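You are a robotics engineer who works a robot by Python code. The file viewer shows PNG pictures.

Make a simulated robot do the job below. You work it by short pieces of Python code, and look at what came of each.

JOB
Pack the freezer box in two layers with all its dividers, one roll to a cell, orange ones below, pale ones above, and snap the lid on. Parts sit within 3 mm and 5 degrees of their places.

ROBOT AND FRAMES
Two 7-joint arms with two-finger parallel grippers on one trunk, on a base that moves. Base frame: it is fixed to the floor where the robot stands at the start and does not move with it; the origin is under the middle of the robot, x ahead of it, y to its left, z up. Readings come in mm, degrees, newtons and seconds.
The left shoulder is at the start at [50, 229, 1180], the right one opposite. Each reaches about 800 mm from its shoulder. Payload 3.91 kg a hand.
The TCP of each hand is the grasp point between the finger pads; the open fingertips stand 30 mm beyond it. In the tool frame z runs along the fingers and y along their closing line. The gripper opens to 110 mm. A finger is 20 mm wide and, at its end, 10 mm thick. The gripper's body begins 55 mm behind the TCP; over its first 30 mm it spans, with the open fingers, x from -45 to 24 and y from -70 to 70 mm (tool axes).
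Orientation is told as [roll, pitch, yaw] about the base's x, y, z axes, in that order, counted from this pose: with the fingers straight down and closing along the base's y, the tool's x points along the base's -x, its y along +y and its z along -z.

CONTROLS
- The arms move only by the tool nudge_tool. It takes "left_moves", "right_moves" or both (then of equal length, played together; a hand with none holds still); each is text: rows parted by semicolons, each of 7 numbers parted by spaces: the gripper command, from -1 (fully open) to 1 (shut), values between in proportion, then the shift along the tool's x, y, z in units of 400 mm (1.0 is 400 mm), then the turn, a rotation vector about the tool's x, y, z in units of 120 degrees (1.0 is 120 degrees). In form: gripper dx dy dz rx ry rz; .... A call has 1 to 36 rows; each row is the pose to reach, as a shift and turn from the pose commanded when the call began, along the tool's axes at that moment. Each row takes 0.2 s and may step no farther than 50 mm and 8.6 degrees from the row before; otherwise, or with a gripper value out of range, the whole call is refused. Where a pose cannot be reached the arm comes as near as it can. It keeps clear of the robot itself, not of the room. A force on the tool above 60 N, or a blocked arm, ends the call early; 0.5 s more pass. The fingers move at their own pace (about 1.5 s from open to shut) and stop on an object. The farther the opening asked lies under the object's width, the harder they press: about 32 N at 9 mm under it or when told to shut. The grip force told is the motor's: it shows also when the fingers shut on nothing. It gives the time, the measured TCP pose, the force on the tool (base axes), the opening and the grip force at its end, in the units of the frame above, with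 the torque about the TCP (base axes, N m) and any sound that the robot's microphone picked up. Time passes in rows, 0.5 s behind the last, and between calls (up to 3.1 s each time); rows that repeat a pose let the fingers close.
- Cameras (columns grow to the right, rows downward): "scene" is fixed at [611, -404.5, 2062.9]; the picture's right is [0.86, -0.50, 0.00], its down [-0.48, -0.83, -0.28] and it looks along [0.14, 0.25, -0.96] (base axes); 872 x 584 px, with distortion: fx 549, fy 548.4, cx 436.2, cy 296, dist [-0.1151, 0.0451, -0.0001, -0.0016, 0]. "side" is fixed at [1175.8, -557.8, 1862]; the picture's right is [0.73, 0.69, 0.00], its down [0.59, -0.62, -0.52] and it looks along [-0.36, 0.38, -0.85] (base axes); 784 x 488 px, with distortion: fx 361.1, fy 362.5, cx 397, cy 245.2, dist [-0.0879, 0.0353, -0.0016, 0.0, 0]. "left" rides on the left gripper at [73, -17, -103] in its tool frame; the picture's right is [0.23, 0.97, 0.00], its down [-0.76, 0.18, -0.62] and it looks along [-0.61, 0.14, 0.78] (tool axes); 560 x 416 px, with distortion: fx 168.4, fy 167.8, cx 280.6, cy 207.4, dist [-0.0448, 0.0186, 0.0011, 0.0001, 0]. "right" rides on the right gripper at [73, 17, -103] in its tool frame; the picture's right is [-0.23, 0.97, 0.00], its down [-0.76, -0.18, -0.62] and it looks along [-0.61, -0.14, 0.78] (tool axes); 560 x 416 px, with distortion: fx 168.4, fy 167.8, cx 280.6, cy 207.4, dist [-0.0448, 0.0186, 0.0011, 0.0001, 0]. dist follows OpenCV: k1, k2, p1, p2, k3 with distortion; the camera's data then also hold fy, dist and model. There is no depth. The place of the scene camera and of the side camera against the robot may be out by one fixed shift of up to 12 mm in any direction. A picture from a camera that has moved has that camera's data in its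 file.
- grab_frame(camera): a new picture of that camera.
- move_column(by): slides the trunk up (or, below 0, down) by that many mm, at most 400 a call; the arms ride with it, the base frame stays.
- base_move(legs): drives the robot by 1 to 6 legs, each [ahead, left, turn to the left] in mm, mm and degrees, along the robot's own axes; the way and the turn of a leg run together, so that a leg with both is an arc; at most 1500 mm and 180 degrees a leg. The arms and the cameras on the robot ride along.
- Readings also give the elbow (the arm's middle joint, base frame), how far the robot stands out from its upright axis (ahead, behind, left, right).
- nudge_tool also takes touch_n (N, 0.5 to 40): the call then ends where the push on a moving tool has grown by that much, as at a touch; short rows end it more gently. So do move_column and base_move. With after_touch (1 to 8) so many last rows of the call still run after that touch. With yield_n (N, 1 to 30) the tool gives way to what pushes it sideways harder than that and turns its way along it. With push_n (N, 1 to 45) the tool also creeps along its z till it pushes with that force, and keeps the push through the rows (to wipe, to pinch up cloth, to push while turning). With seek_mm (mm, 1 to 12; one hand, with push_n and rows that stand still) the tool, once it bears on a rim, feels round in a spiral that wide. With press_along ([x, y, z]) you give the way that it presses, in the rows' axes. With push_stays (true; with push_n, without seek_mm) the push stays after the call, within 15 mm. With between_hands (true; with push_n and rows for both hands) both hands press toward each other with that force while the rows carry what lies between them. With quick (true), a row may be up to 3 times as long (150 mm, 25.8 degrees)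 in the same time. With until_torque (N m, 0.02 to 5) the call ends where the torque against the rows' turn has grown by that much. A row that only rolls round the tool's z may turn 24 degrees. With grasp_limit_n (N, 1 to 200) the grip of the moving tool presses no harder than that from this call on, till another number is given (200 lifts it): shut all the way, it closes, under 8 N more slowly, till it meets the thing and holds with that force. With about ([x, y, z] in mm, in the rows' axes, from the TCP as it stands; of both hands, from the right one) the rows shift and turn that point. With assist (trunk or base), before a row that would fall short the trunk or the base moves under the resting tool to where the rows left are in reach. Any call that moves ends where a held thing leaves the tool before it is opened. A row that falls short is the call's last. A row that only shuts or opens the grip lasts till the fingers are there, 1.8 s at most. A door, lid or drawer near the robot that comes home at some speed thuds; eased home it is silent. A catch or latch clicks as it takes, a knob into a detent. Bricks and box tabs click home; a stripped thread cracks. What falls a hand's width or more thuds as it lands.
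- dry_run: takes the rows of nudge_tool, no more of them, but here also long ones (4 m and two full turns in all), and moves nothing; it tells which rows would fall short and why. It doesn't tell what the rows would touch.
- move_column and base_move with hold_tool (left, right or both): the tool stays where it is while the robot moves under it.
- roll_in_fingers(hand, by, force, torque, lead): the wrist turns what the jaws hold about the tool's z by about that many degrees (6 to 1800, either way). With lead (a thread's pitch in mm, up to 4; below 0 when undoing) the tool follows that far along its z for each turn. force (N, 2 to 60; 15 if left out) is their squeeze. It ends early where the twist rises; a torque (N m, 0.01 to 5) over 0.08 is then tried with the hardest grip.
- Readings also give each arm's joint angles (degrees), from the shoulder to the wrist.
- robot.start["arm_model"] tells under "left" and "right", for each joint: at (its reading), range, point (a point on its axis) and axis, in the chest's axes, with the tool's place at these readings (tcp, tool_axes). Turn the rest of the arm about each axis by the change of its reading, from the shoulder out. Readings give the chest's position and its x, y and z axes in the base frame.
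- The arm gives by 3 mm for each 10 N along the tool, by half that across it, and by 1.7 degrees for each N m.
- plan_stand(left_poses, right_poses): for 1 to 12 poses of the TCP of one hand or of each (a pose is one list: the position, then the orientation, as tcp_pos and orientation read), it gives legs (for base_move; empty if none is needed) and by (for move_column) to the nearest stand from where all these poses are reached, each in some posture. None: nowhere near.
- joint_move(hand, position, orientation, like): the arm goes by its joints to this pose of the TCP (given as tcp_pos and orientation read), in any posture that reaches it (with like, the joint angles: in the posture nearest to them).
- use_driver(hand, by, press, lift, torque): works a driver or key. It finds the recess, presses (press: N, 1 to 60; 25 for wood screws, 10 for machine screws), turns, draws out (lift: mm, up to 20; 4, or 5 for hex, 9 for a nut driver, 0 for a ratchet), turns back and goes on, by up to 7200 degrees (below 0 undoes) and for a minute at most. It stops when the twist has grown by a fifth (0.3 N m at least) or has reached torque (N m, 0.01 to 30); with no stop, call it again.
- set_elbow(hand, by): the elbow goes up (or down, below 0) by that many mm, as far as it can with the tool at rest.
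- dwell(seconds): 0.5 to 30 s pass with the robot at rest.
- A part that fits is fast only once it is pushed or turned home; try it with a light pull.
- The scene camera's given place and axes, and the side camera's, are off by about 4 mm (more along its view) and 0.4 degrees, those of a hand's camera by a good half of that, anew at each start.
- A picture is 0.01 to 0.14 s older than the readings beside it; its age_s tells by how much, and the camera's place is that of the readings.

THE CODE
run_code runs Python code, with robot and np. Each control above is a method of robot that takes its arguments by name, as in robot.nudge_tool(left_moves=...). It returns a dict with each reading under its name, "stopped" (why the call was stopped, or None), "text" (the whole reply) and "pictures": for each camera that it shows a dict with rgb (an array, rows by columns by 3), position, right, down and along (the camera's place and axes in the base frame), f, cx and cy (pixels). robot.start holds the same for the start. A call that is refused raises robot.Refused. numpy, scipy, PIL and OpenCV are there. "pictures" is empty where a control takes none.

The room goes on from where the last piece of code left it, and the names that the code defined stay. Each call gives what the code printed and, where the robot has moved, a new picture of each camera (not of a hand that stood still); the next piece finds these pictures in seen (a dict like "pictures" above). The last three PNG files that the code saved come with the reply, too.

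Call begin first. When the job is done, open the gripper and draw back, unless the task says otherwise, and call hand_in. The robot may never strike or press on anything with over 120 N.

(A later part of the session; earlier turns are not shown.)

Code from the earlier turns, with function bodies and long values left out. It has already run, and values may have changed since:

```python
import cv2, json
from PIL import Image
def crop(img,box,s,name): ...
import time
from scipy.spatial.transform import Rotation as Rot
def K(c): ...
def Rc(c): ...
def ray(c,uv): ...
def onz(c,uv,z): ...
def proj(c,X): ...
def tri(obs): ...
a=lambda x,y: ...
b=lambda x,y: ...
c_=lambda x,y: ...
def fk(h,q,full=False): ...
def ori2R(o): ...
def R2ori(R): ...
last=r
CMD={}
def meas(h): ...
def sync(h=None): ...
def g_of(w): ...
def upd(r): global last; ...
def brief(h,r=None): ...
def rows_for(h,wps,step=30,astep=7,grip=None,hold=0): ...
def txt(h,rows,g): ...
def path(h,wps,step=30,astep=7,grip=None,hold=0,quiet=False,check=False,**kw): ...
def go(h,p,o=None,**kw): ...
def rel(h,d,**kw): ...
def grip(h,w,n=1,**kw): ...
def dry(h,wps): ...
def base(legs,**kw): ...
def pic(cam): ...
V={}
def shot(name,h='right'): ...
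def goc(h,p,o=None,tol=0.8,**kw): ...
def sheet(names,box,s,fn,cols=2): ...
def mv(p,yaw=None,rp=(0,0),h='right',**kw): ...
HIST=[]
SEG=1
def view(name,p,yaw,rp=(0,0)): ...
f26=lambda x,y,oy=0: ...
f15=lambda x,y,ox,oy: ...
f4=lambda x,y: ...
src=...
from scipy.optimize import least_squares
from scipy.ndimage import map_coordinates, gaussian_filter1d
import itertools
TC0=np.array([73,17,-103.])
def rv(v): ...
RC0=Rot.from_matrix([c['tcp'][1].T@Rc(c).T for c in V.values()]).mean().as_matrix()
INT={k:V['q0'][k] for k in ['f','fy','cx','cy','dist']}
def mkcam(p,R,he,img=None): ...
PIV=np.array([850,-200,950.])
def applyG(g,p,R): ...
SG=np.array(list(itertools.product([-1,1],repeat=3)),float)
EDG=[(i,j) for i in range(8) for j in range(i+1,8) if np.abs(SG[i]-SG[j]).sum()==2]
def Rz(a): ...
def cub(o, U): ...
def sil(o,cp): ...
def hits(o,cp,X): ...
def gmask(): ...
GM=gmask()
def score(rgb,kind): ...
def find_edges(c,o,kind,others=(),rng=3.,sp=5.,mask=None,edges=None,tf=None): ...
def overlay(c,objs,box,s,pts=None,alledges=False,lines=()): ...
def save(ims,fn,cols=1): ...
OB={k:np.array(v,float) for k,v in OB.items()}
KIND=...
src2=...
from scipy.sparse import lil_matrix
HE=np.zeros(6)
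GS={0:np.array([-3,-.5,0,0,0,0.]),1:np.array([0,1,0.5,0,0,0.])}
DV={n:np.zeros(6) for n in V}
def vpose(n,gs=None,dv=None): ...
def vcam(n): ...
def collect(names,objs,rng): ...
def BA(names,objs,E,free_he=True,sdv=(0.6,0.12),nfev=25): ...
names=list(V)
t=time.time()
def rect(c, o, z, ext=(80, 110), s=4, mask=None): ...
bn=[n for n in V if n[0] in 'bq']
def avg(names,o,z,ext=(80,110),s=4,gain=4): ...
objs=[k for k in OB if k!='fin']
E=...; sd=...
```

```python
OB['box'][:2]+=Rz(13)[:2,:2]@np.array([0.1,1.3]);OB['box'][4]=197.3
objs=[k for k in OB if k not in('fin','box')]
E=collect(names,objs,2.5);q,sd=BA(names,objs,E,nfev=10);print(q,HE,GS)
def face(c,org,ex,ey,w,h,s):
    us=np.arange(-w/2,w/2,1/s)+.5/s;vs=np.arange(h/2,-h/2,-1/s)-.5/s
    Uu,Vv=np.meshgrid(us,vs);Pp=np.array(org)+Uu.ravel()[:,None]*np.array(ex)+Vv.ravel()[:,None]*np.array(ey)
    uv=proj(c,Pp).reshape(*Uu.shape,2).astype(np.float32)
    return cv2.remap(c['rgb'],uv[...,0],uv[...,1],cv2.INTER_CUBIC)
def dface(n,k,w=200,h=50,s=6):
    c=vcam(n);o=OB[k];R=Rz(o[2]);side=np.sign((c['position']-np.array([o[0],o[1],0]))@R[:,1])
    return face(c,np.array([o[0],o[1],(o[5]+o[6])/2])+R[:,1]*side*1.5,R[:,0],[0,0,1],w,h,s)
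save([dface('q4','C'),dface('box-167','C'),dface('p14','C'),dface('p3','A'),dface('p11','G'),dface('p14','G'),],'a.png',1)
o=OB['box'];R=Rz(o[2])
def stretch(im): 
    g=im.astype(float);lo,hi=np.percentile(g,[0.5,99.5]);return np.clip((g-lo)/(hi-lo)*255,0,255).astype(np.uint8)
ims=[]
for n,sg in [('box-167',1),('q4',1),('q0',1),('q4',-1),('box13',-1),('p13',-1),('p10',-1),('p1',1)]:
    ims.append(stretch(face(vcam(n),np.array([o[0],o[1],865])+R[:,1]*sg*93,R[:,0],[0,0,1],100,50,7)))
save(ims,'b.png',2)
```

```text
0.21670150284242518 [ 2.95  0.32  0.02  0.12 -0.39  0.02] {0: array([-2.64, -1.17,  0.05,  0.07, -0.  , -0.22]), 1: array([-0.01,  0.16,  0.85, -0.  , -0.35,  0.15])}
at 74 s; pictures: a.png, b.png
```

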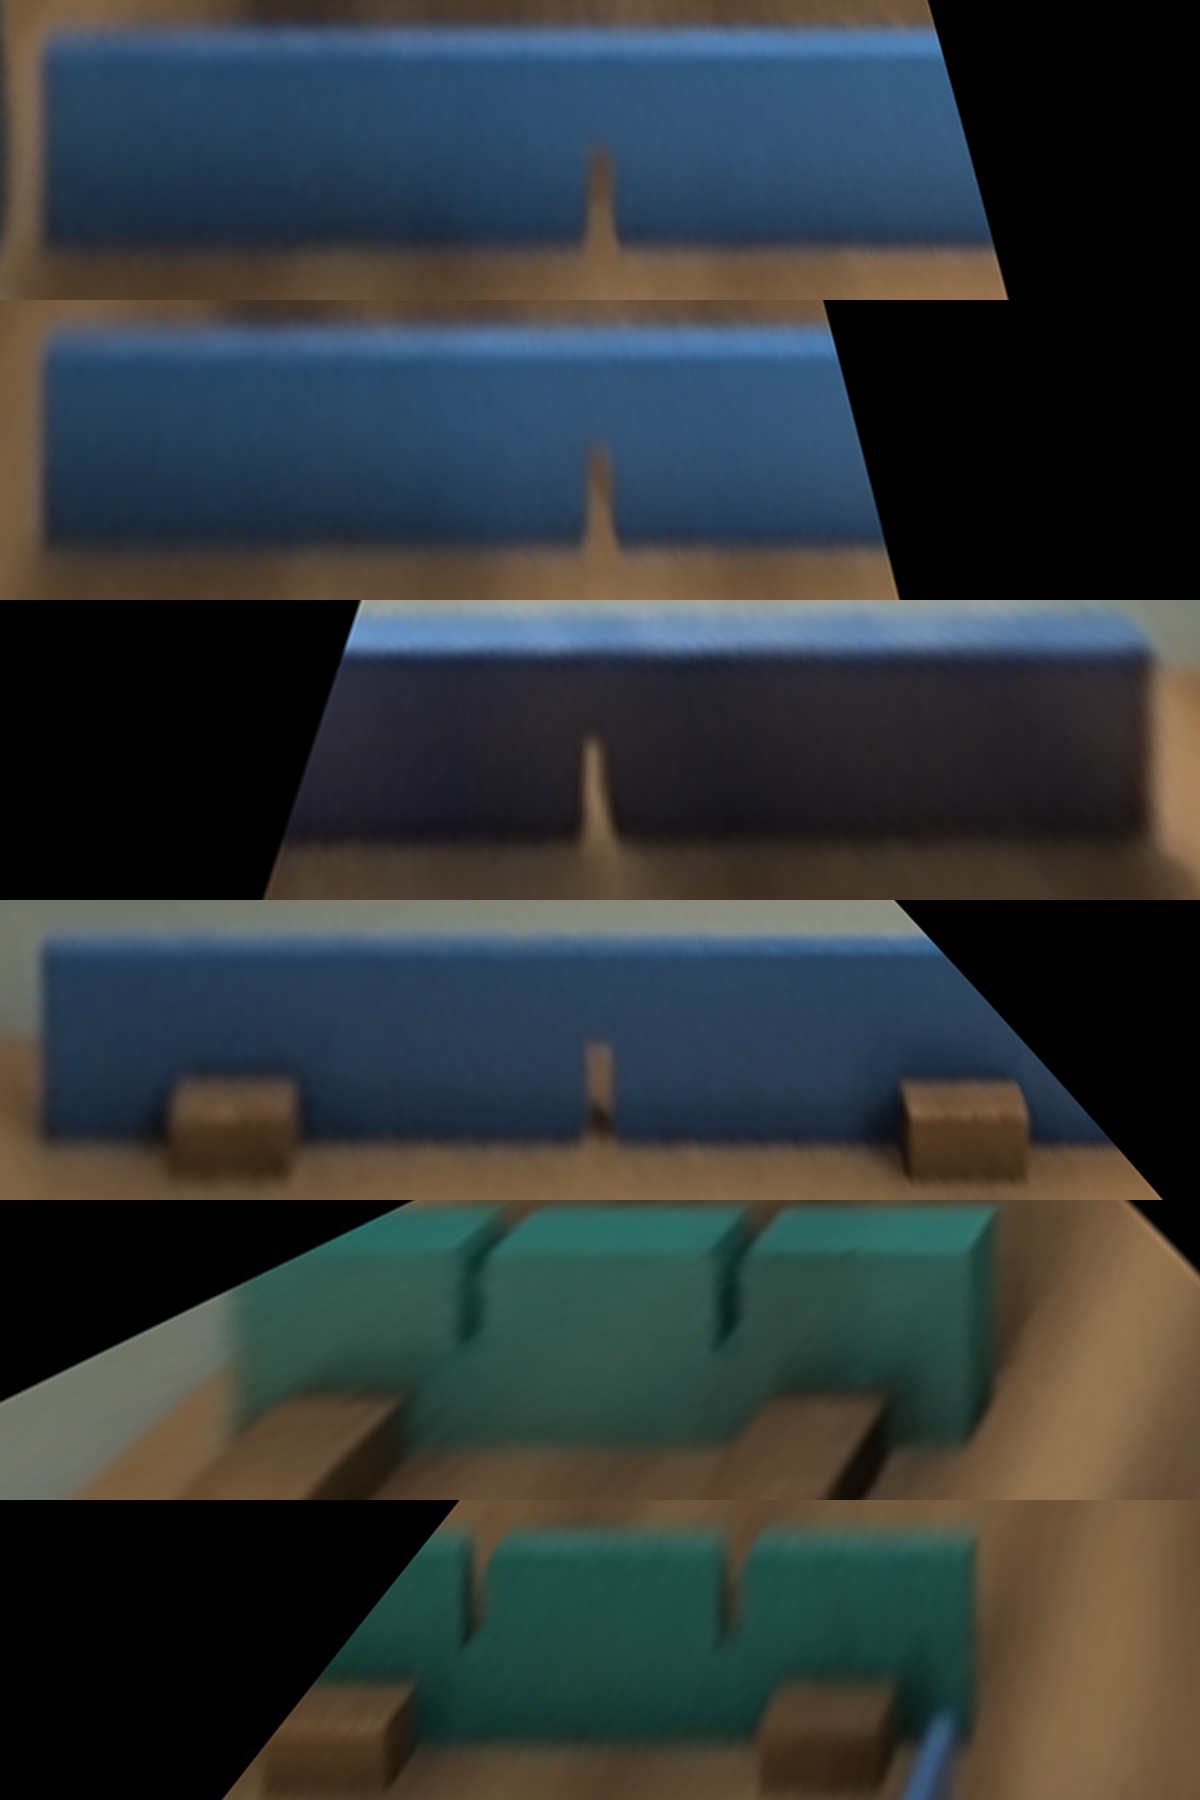

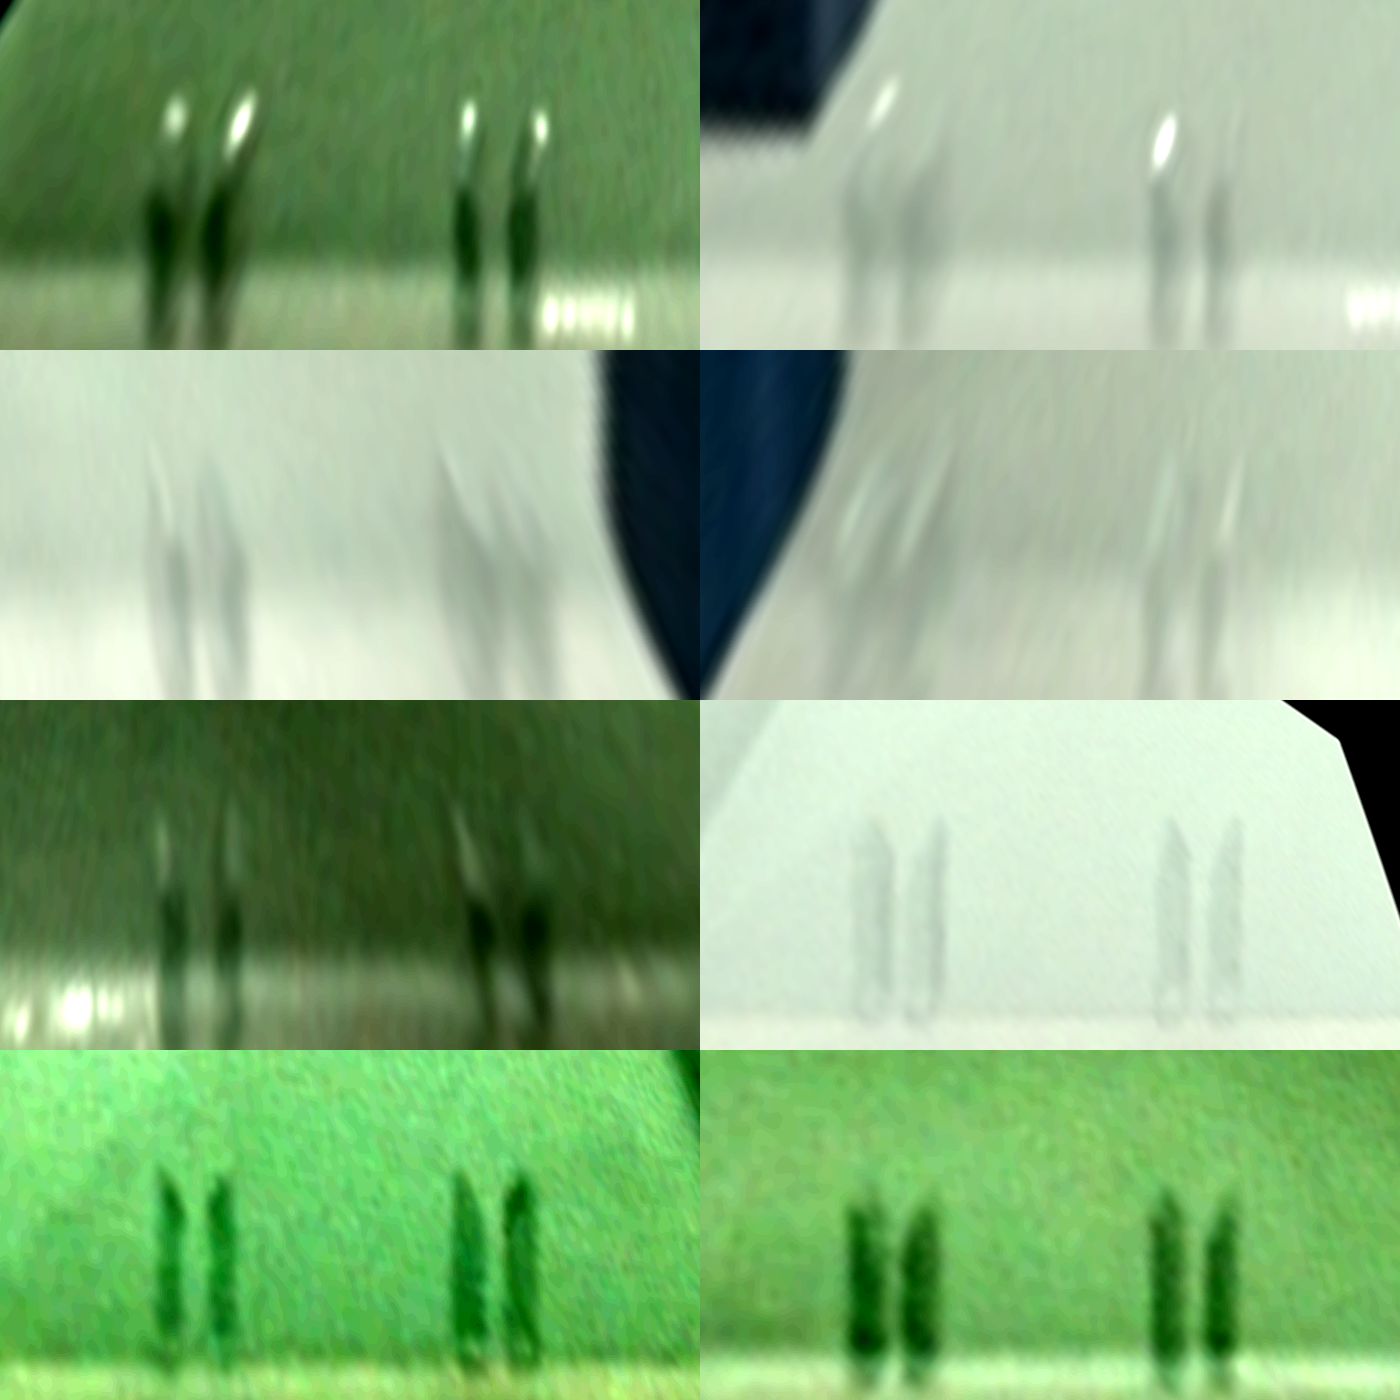

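```python
def rebase(g):
    global SEG,HIST
    CMD['right']=applyG(g,*CMD['right']);SEG+=1;GS[SEG]=np.zeros(6);HIST=[]
rebase(GS[1])
def fingermask(w):
    m=np.ones((416,560),np.uint8);c=mkcam(np.zeros(3),np.eye(3),HE)
    cv2.fillPoly(m,[np.array([(0,416),(60,416),(130,295),(150,252),(214,246),(375,220),(415,210),(433,212),(448,262),(560,380),(560,416)])],0)
    for s in(-1,1):
        X=[[x,s*(w/2+t),z] for x in(-10.5,10.5) for t,z in[(0,30.5),(10,30.5),(12,5),(18,0),(22,-55),(0,-55)]]
        cv2.fillConvexPoly(m,cv2.convexHull(np.round(proj(c,X)).astype(np.int32)),0)
    return cv2.erode(m,np.ones((5,5),np.uint8),borderValue=1)
def locate(n,objs,rngs=(4,2.5),prior=(1.5,0.25)):
    # refine the pose of one view against known objects; returns true tool pose
    v=V[n];DV[n]=np.zeros(6);mask=fingermask(v.get('w',110))
    for rng in rngs:
        c=vcam(n);Es={}
        for k in objs:
            e=find_edges(c,OB[k],KIND[k],[OB[j] for j in OB if j!=k and j!='board'],rng=rng,sp=4,mask=mask)
            if len(e):Es[k]=e
        def res(d):
            c=mkcam(*vpose(n,dv={n:d}),HE);out=[d[:3]/prior[0],d[3:]/prior[1]]
            for k,e in Es.items():
                r=((proj(c,cub(OB[k],e[:,:3]))-e[:,3:5])*e[:,5:7]).sum(1)/0.35;out.append(0.6*np.sign(r)*np.sqrt(np.log1p(r*r)))
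            return np.concatenate(out)
        s=least_squares(res,DV[n]+1e-3,diff_step=None,x_scale=[1,1,1,.2,.2,.2]);DV[n]=s.x
    print(n,'dev',DV[n],'n',{k:len(e) for k,e in Es.items()},'rms',round(np.sqrt(np.mean(s.fun**2)),2))
    return DV[n]
mv([800,-300,1010],-200,grip=g_of(30))
o=OB['G']
view('g1',[o[0],o[1],925],-181)
locate('g1',['G','B','A','board','plate'])
c=vcam('g1');p,R=vpose('g1')
ln=[(p+R@np.array(a),p+R@np.array(b)) for s in(-1,1) for a,b in[([10,s*15,30],[-10,s*15,30]),([10,s*15,30],[10,s*15,-20])]]
save([overlay(c,[OB[k] for k in 'GBA'],(150,40,410,260),4.5,lines=ln)],'a.png')
```

```text
right p [801.6, -298.0, 1007.3] o [-0.2, 0.1, 160.2] F [-1.0, 0.3, -0.4] T [0.01, 0.03, -0.02] w 30.3 g 0.1 | stop: None ["right joints allow a turn about the tool's z of: [110.0, -230.0]", 'stops so far: 1']
g1 [ 2.12 -0.21 -1.3 ] [-0.4, 0.0, 179.1] None -4.4
g1 dev [ 1.98 -0.53 -1.51  0.35  0.06  0.14] n {'G': 69, 'B': 99, 'A': 75, 'board': 81, 'plate': 54} rms 0.53
at 79 s; pictures: scene, right, side, a.png
```

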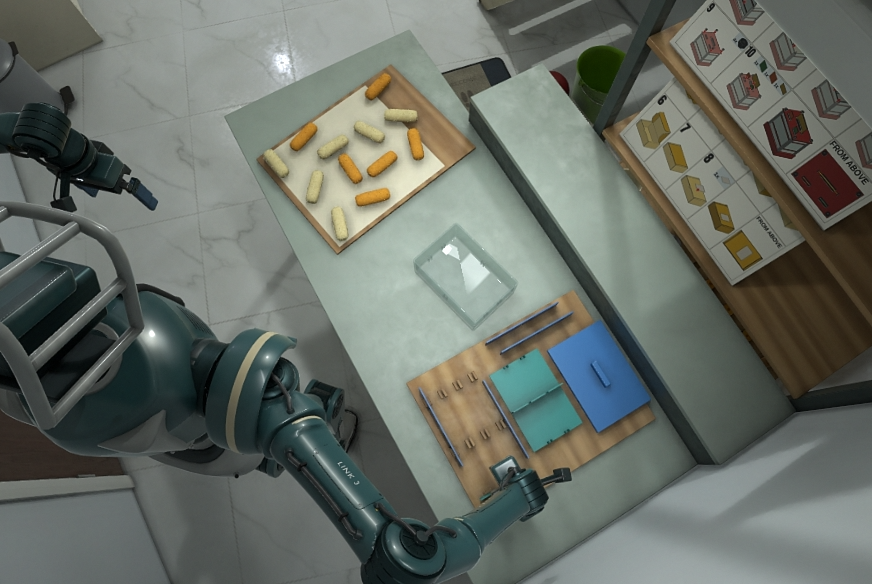

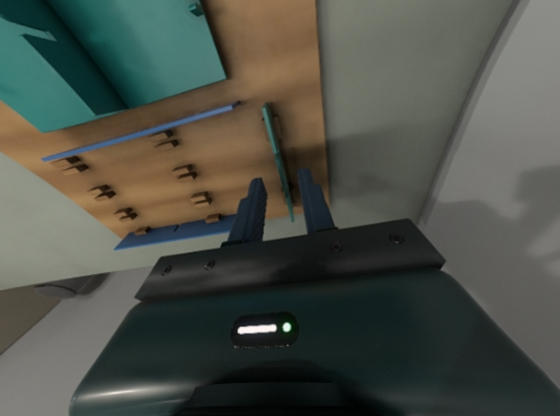

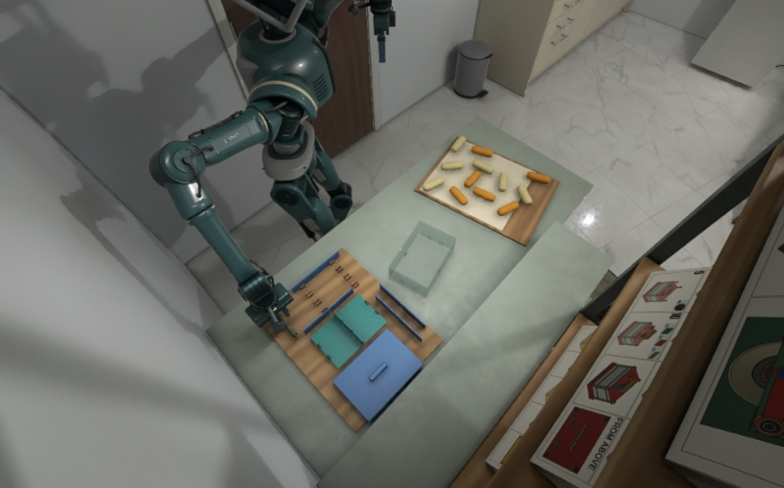

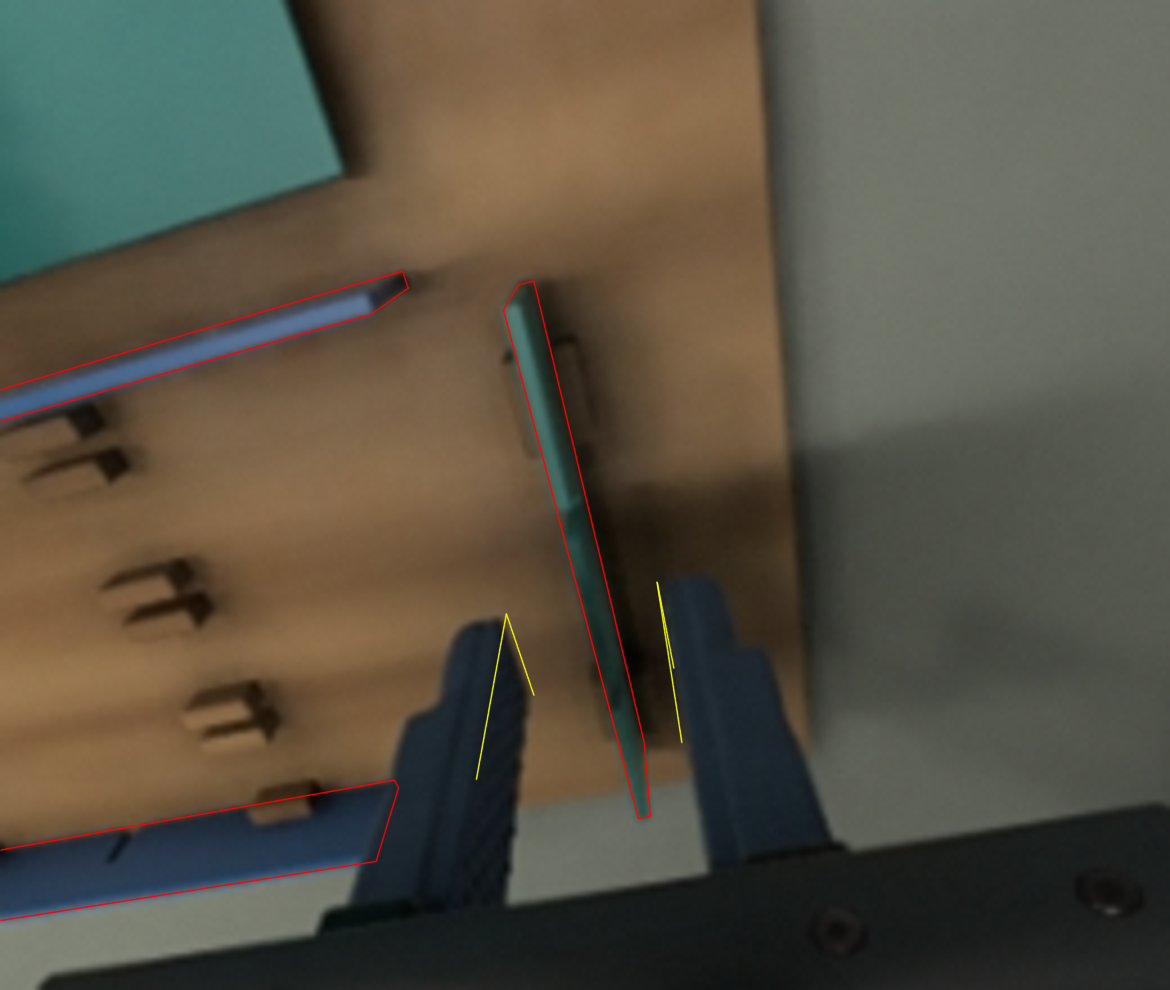

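```python
def truepose(n): return vpose(n)
def corr(n,p,yaw):
    # command that gives true pose (p,yaw, level), from the deviation seen in view n
    pt,Rt=vpose(n);pc,Rcm=V[n]['cmd']
    dR=Rcm@Rt.T
    return np.array(p,float)+(pc-pt),dR@ori2R([0,0,yaw])
def mvc(n,p,yaw,**kw):
    pc,Rc_=corr(n,p,yaw);e=R2ori(Rc_);y=yaw+((e[2]-yaw+180)%360-180)
    return mv(pc,y,(e[0],e[1]),**kw)
def snap(name):
    c=dict(pic('right'));c['tcp']=meas('right');c['cmd']=(CMD['right'][0].copy(),CMD['right'][1].copy());c['seg']=SEG;c['w']=last['right_width'];V[name]=c;return c
o=OB['G']
mvc('g1',[o[0],o[1],889],-181,step=10)
snap('g2');locate('g2',['G','B','A','board','plate']);print(vpose('g2')[0],R2ori(vpose('g2')[1]))
save([overlay(vcam('g2'),[OB[k] for k in 'GBA'],(150,40,410,260),4.5)],'a.png')
```

```text
right p [692.4, -526.8, 889.5] o [0.4, 0.1, 179.1] F [-0.2, -0.2, 0.3] T [-0.01, -0.01, 0.0] w 30.3 g 0.0 | stop: None ["right joints allow a turn about the tool's z of: [260.0, -170.0]", 'stops so far: 1']
g2 dev [ 0.38  0.16 -0.46 -0.01 -0.11  0.21] n {'G': 41, 'B': 96, 'A': 52, 'board': 58, 'plate': 43} rms 0.54
[ 692.48 -526.6   890.04] [  0.36   0.18 179.07]
at 80 s; pictures: scene, right, side, a.png
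```

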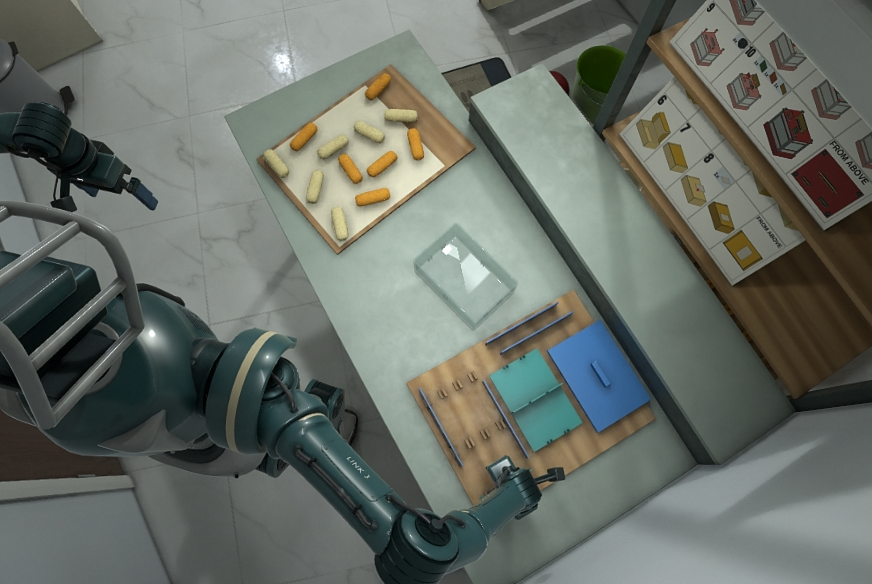

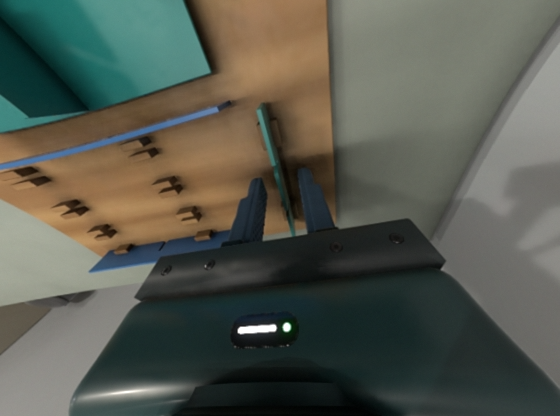

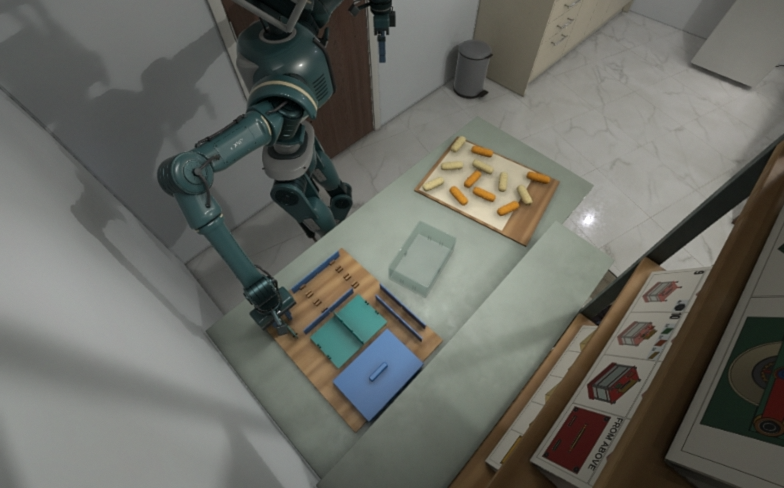

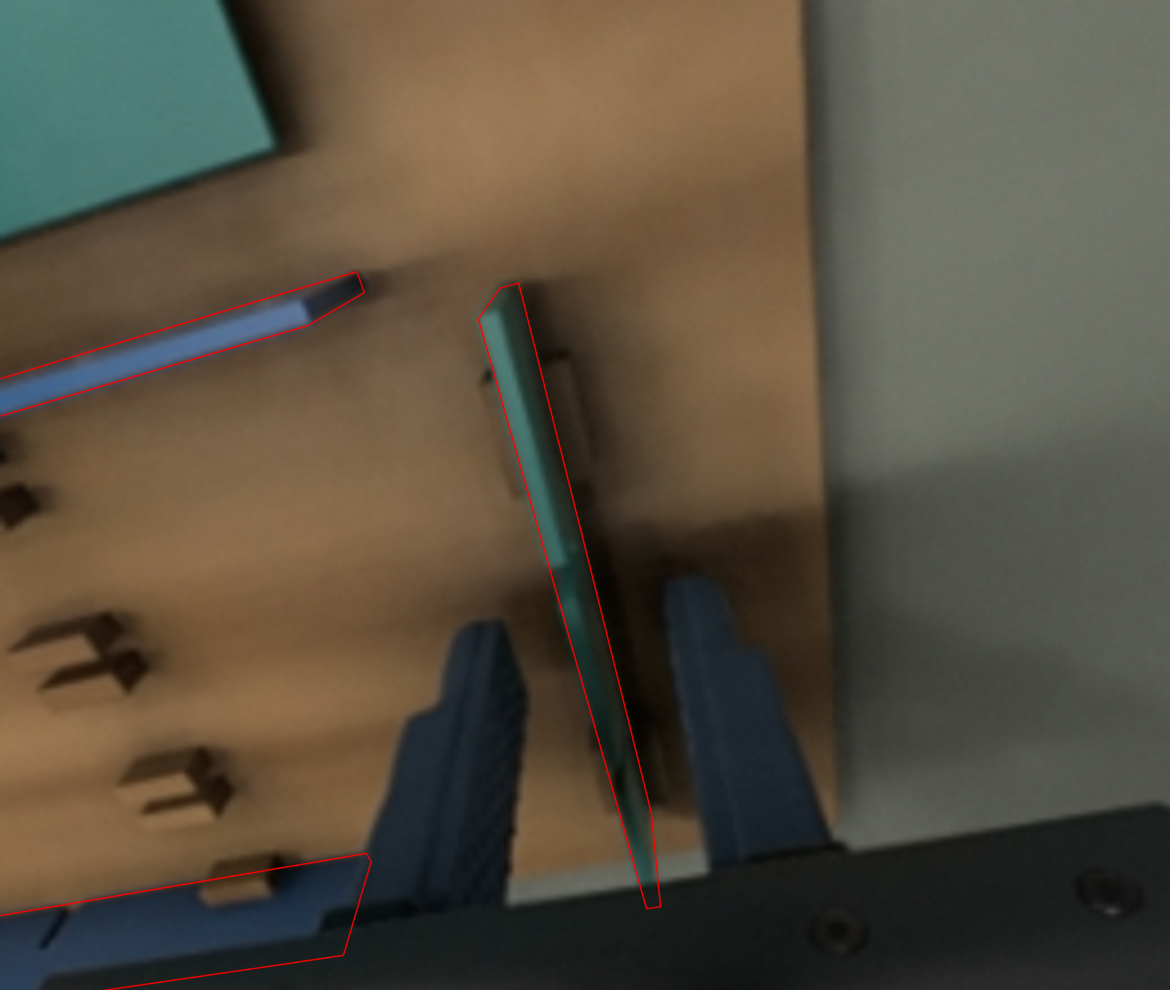

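```python
mv([o[0],o[1],889],-181,hold=4)
snap('g3');locate('g3',['G','B','A','board','plate']);print(vpose('g3')[0],R2ori(vpose('g3')[1]))
grip('right',0)
r=upd(robot.dwell(seconds=0.6));brief('right')
snap('g4');locate('g4',['B','A','board','plate']);print(vpose('g4')[0],R2ori(vpose('g4')[1]))
save([overlay(vcam('g4'),[OB[k] for k in 'GBA'],(150,40,410,260),4.5)],'a.png')
```

```text
right p [694.6, -527.8, 889.2] o [-0.3, -0.1, 179.1] F [0.1, -0.3, 0.2] T [0.01, -0.01, 0.02] w 30.3 g 0.0 | stop: None ["right joints allow a turn about the tool's z of: [260.0, -170.0]", 'stops so far: 1']
g3 dev [ 0.61 -0.43 -0.25  0.29  0.06  0.1 ] n {'G': 38, 'B': 47, 'A': 50, 'board': 58, 'plate': 43} rms 0.4
[ 694.68 -527.72  888.75] [ -0.28  -0.06 179.1 ]
right p [694.6, -527.6, 889.3] o [-0.3, -0.1, 179.1] F [-0.8, 0.0, 0.6] T [0.02, -0.03, -0.03] w 2.3 g 31.6 | stop: None ["right joints allow a turn about the tool's z of: [260.0, -170.0]", 'stops so far: 1']
right p [694.6, -527.7, 889.3] o [-0.3, -0.1, 179.1] F [-0.4, 1.3, 0.0] T [0.03, 0.02, -0.02] w 2.2 g 32.3 | stop: None ['stops so far: 1']
g4 dev [0.57 0.08 0.03 0.24 0.08 0.03] n {'B': 49, 'A': 58, 'board': 72, 'plate': 43} rms 0.35
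[ 694.65 -527.21  889.03] [ -0.23  -0.09 179.03]
at 82 s; pictures: scene, right, side, a.png
```

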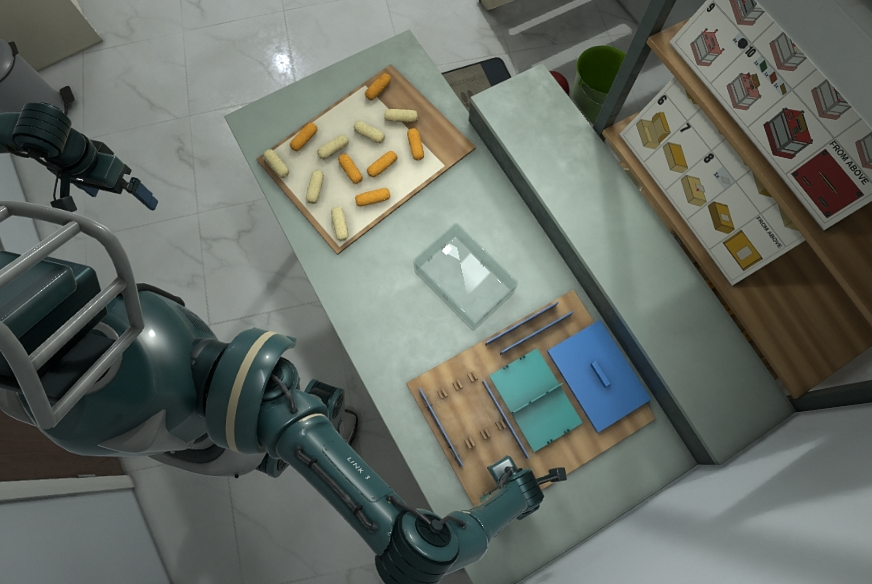

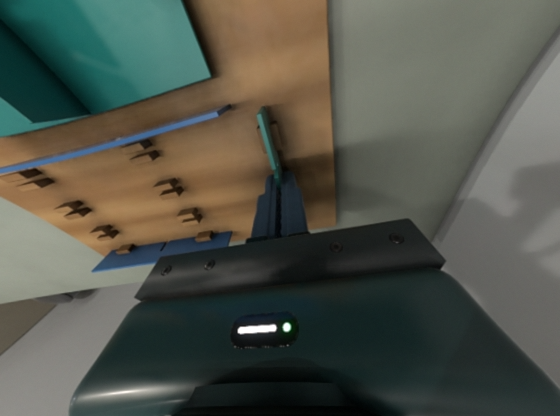

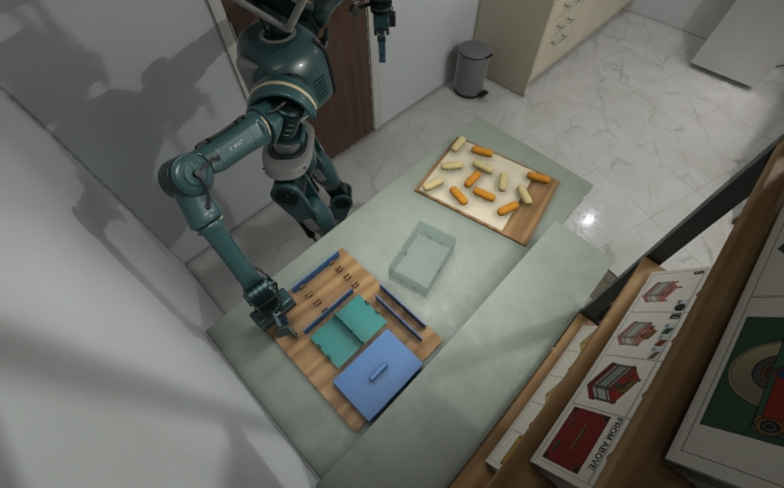

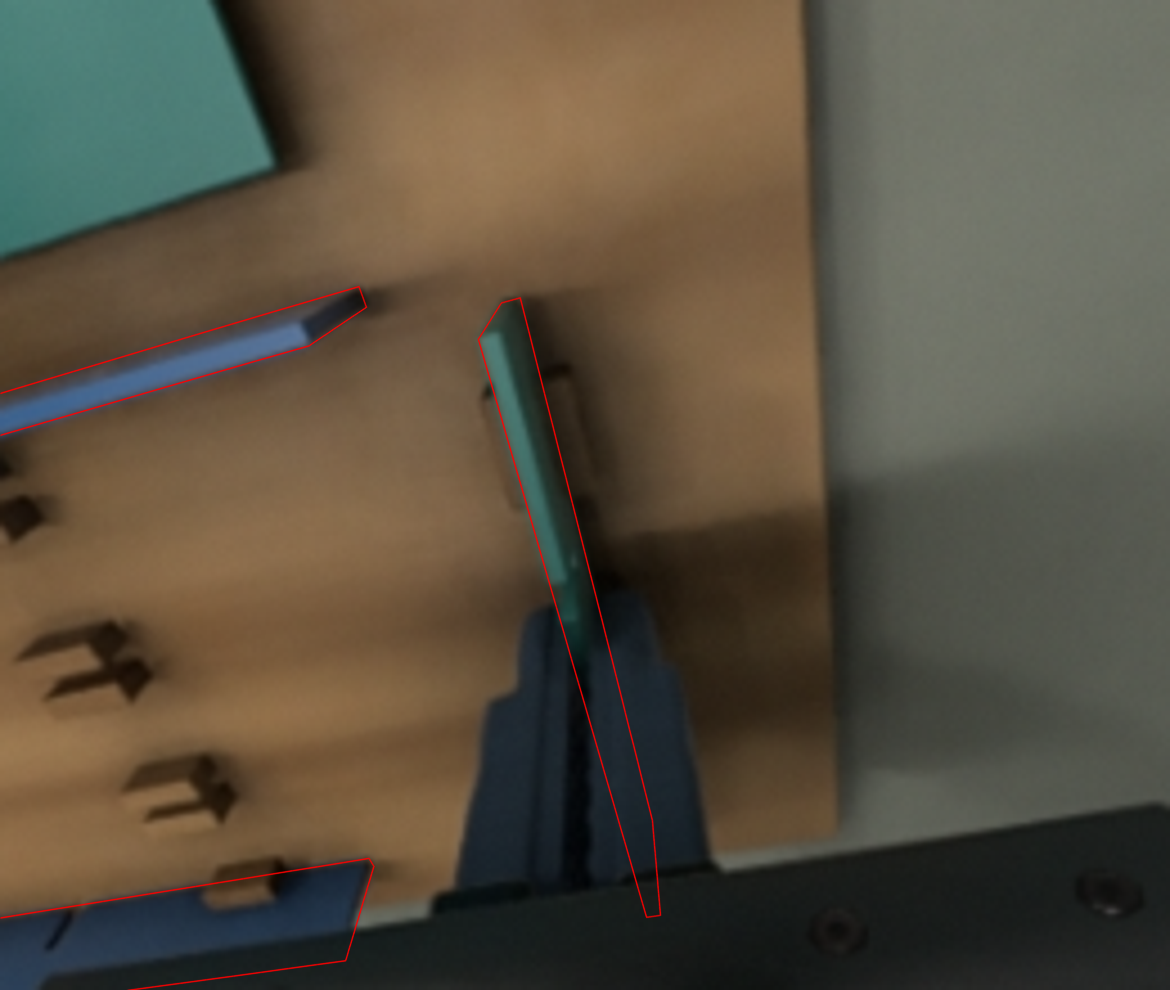

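```python
def inhand(o,p,R): # object centre and axes in the tool frame
    return R.T@(np.array([o[0],o[1],(o[5]+o[6])/2])-p), R.T@Rz(o[2])
HOLD=inhand(OB['G'],*meas('right'));print(HOLD)
mv([o[0],o[1],915],step=8)
mv([o[0],o[1],985],step=25)
OB['G_old']=OB.pop('G');del OB['G_old']
def bx(u,v,z=0): 
    o=OB['box'];return np.array([o[0],o[1],z])+Rz(o[2])@np.array([u,v,0.])
def servo(p,yaw,tol=0.45,atol=0.22,n=4,rp=(0,0),verbose=True):
    # bring the measured TCP to p (world) by small corrections of the command
    p=np.array(p,float);Rt=ori2R([rp[0],rp[1],yaw])
    for i in range(n):
        pm,Rm=meas('right');e=p-pm;er=Rot.from_matrix(Rt@Rm.T).as_rotvec(degrees=True)
        if np.abs(e).max()<tol and np.abs(er).max()<atol: break
        k=1.0 if np.linalg.norm(e)>3 else 0.7
        go('right',CMD['right'][0]+k*e,rv(er*0.7)@CMD['right'][1],hold=2,quiet=True,step=10)
    if verbose: pm,Rm=meas('right');print('servo',i,'err',pm-p,Rot.from_matrix(Rm@Rt.T).as_rotvec(degrees=True),'F',last['right_force'])
mv([790,-330,990],-175)
mv(bx(0,0,975),-167,hold=3)
snap('h1')
c=mkcam(*meas('right'),HE,V['h1']['rgb']);p,R=meas('right')
cG=p+R@HOLD[0];hg=np.array([cG[0],cG[1],13,122.4,3,cG[2]-15.8,cG[2]+15.8])
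ln=[(bx(s*63,t,845),bx(s*63,t,873)) for s in(-1,1) for t in(-3.6,3.6)]+[(bx(t+u,s*95,845),bx(t+u,s*95,873)) for s in(-1,1) for t in(-3.6,3.6) for u in(-21.5,21.5)]
save([overlay(c,[hg,OB['box']],(130,30,430,250),4.5,lines=ln)],'a.png')
```

```text
(array([-0.49, -0.27, 24.79]), array([[ 1.  ,  0.  , -0.  ],
       [ 0.  , -1.  , -0.01],
       [-0.  ,  0.01, -1.  ]]))
right p [693.9, -526.8, 914.2] o [-0.3, -0.1, 179.1] F [0.0, 1.0, -0.5] T [0.01, -0.01, -0.01] w 2.2 g 32.2 | stop: None ["right joints allow a turn about the tool's z of: [260.0, -170.0]", 'stops so far: 1']
right p [694.8, -525.9, 984.0] o [-0.1, 0.1, 179.1] F [0.5, 0.2, -0.5] T [0.0, 0.0, -0.02] w 2.2 g 32.0 | stop: None ["right joints allow a turn about the tool's z of: [260.0, -170.0]", 'stops so far: 1']
right p [789.8, -328.1, 989.2] o [0.1, -0.2, -175.4] F [-0.5, -0.8, -0.2] T [-0.01, 0.05, -0.02] w 2.2 g 32.3 | stop: None ["right joints allow a turn about the tool's z of: [230.0, -200.0]", 'stops so far: 1']
right p [850.1, -97.9, 978.1] o [0.0, -0.2, -166.9] F [0.0, -0.2, 0.9] T [0.01, -0.02, -0.01] w 2.2 g 31.6 | stop: None ["right joints allow a turn about the tool's z of: [120.0, -220.0]", 'stops so far: 1']
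at 89 s; pictures: scene, right, side, a.png
```

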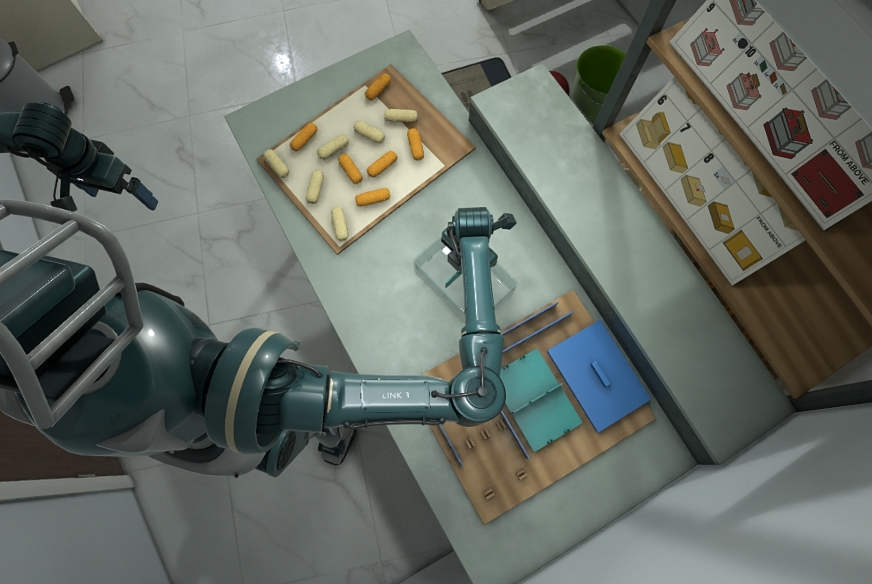

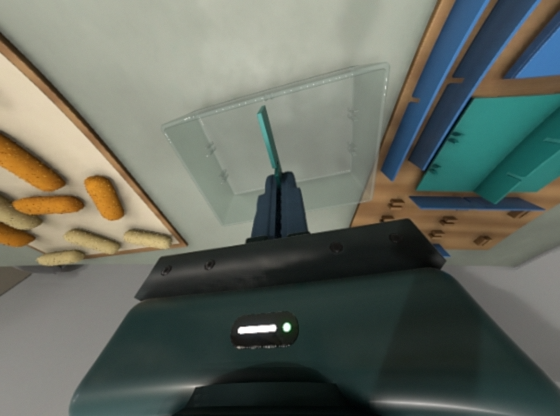

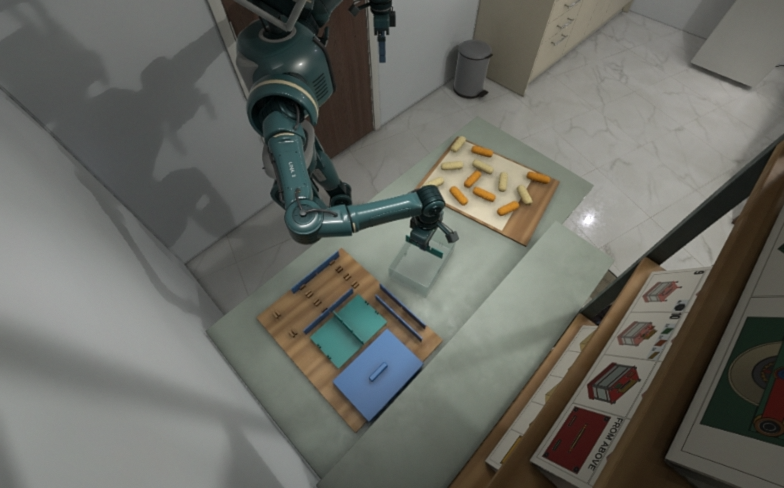

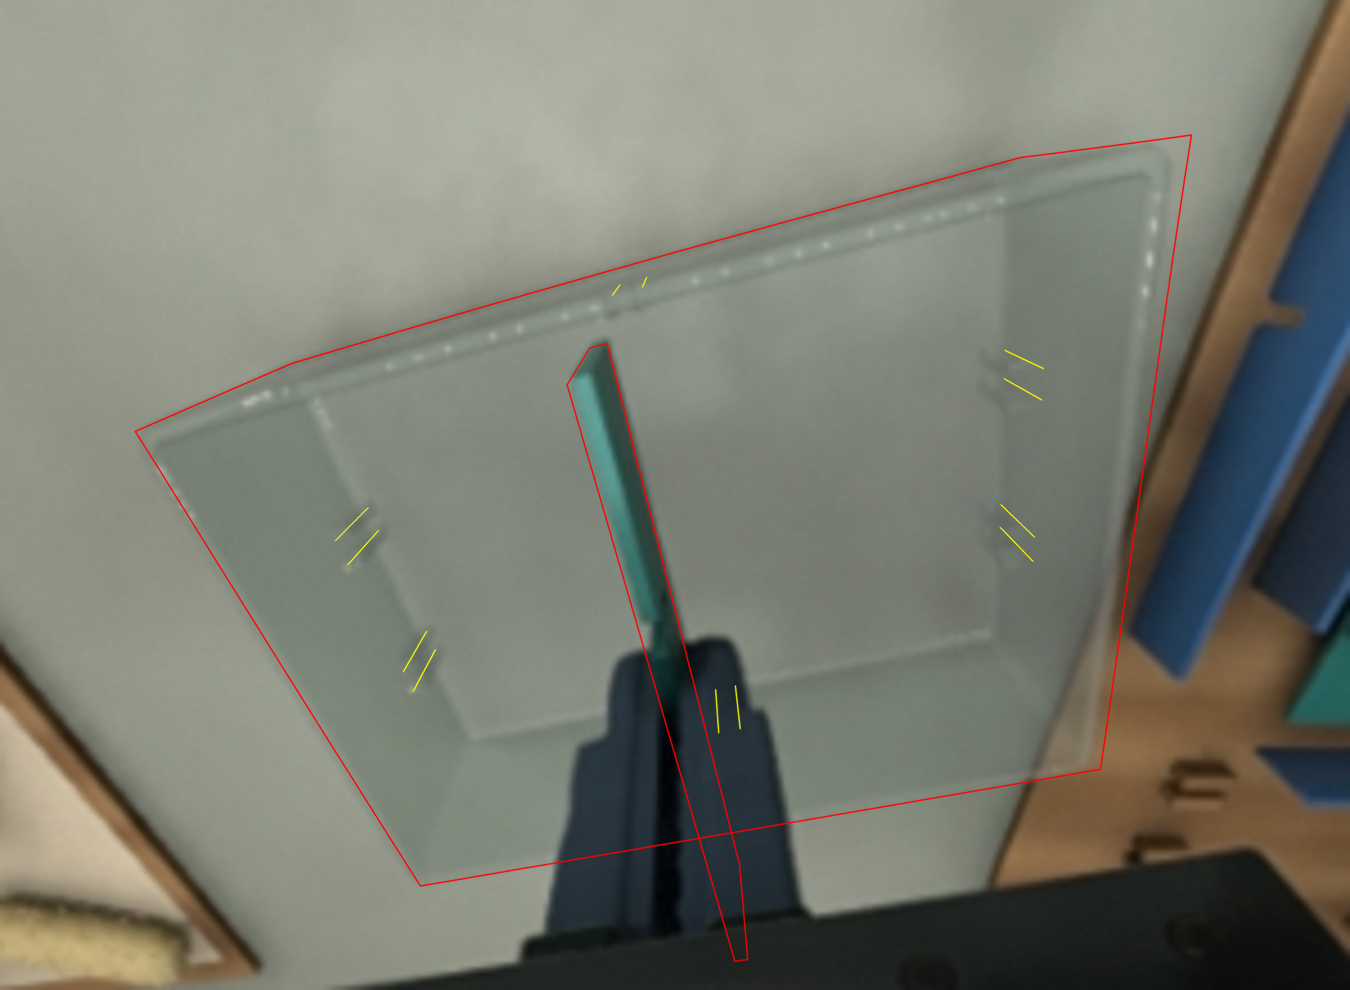

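```python
locate('h1',['B','C','D','board','plate']);print(vpose('h1')[0],R2ori(vpose('h1')[1]),CMD['right'][0],V['h1']['position']-CMD['right'][1]@TC0)
def boxview(c,z,s=5,gain=7,guides=(),mask=None,ext=(75,107)):
    im,m=rect(c,OB['box'],z,ext,s,mask);im=im.astype(np.float32);hp=im-cv2.GaussianBlur(im,(0,0),6*s)
    im=np.clip(128+gain*hp,0,255).astype(np.uint8)
    T=lambda u,v:(int(round(((ext[1]-v)*s-.5)*8)),int(round(((ext[0]-u)*s-.5)*8)))
    for a,b in guides: cv2.line(im,T(*a),T(*b),(255,0,0),1,cv2.LINE_AA,3)
    return im
def rectg(hu,hv,L=12):
    g=[]
    for su in(-1,1):
        for v in(-hv*.8,-hv*.3,hv*.3,hv*.8): g.append(((su*hu,v-L/2),(su*hu,v+L/2)))
        for u in(-hu*.7,0,hu*.7): g.append(((u-L/2,su*hv),(u+L/2,su*hv)))
    return g
ribs=[((s*52,0),(s*58,0)) for s in(-1,1)]+[((u,s*84),(u,s*90)) for s in(-1,1) for u in(-21.5,21.5)]
c=vcam('h1')
save([boxview(c,846,guides=rectg(63,95)+ribs),boxview(c,919.2,guides=rectg(66.4,98.6))],'a.png')
```

```text
h1 dev [-0.02 -0.02  3.   -0.07  0.06  0.06] n {'B': 83, 'C': 85, 'D': 55, 'board': 93, 'plate': 65} rms 0.35
[850.2  -99.57 978.  ] [   0.05   -0.07 -166.94] [850.22 -99.55 975.  ] [ 850.95 -101.16  977.5 ]
at 89 s; pictures: a.png
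```

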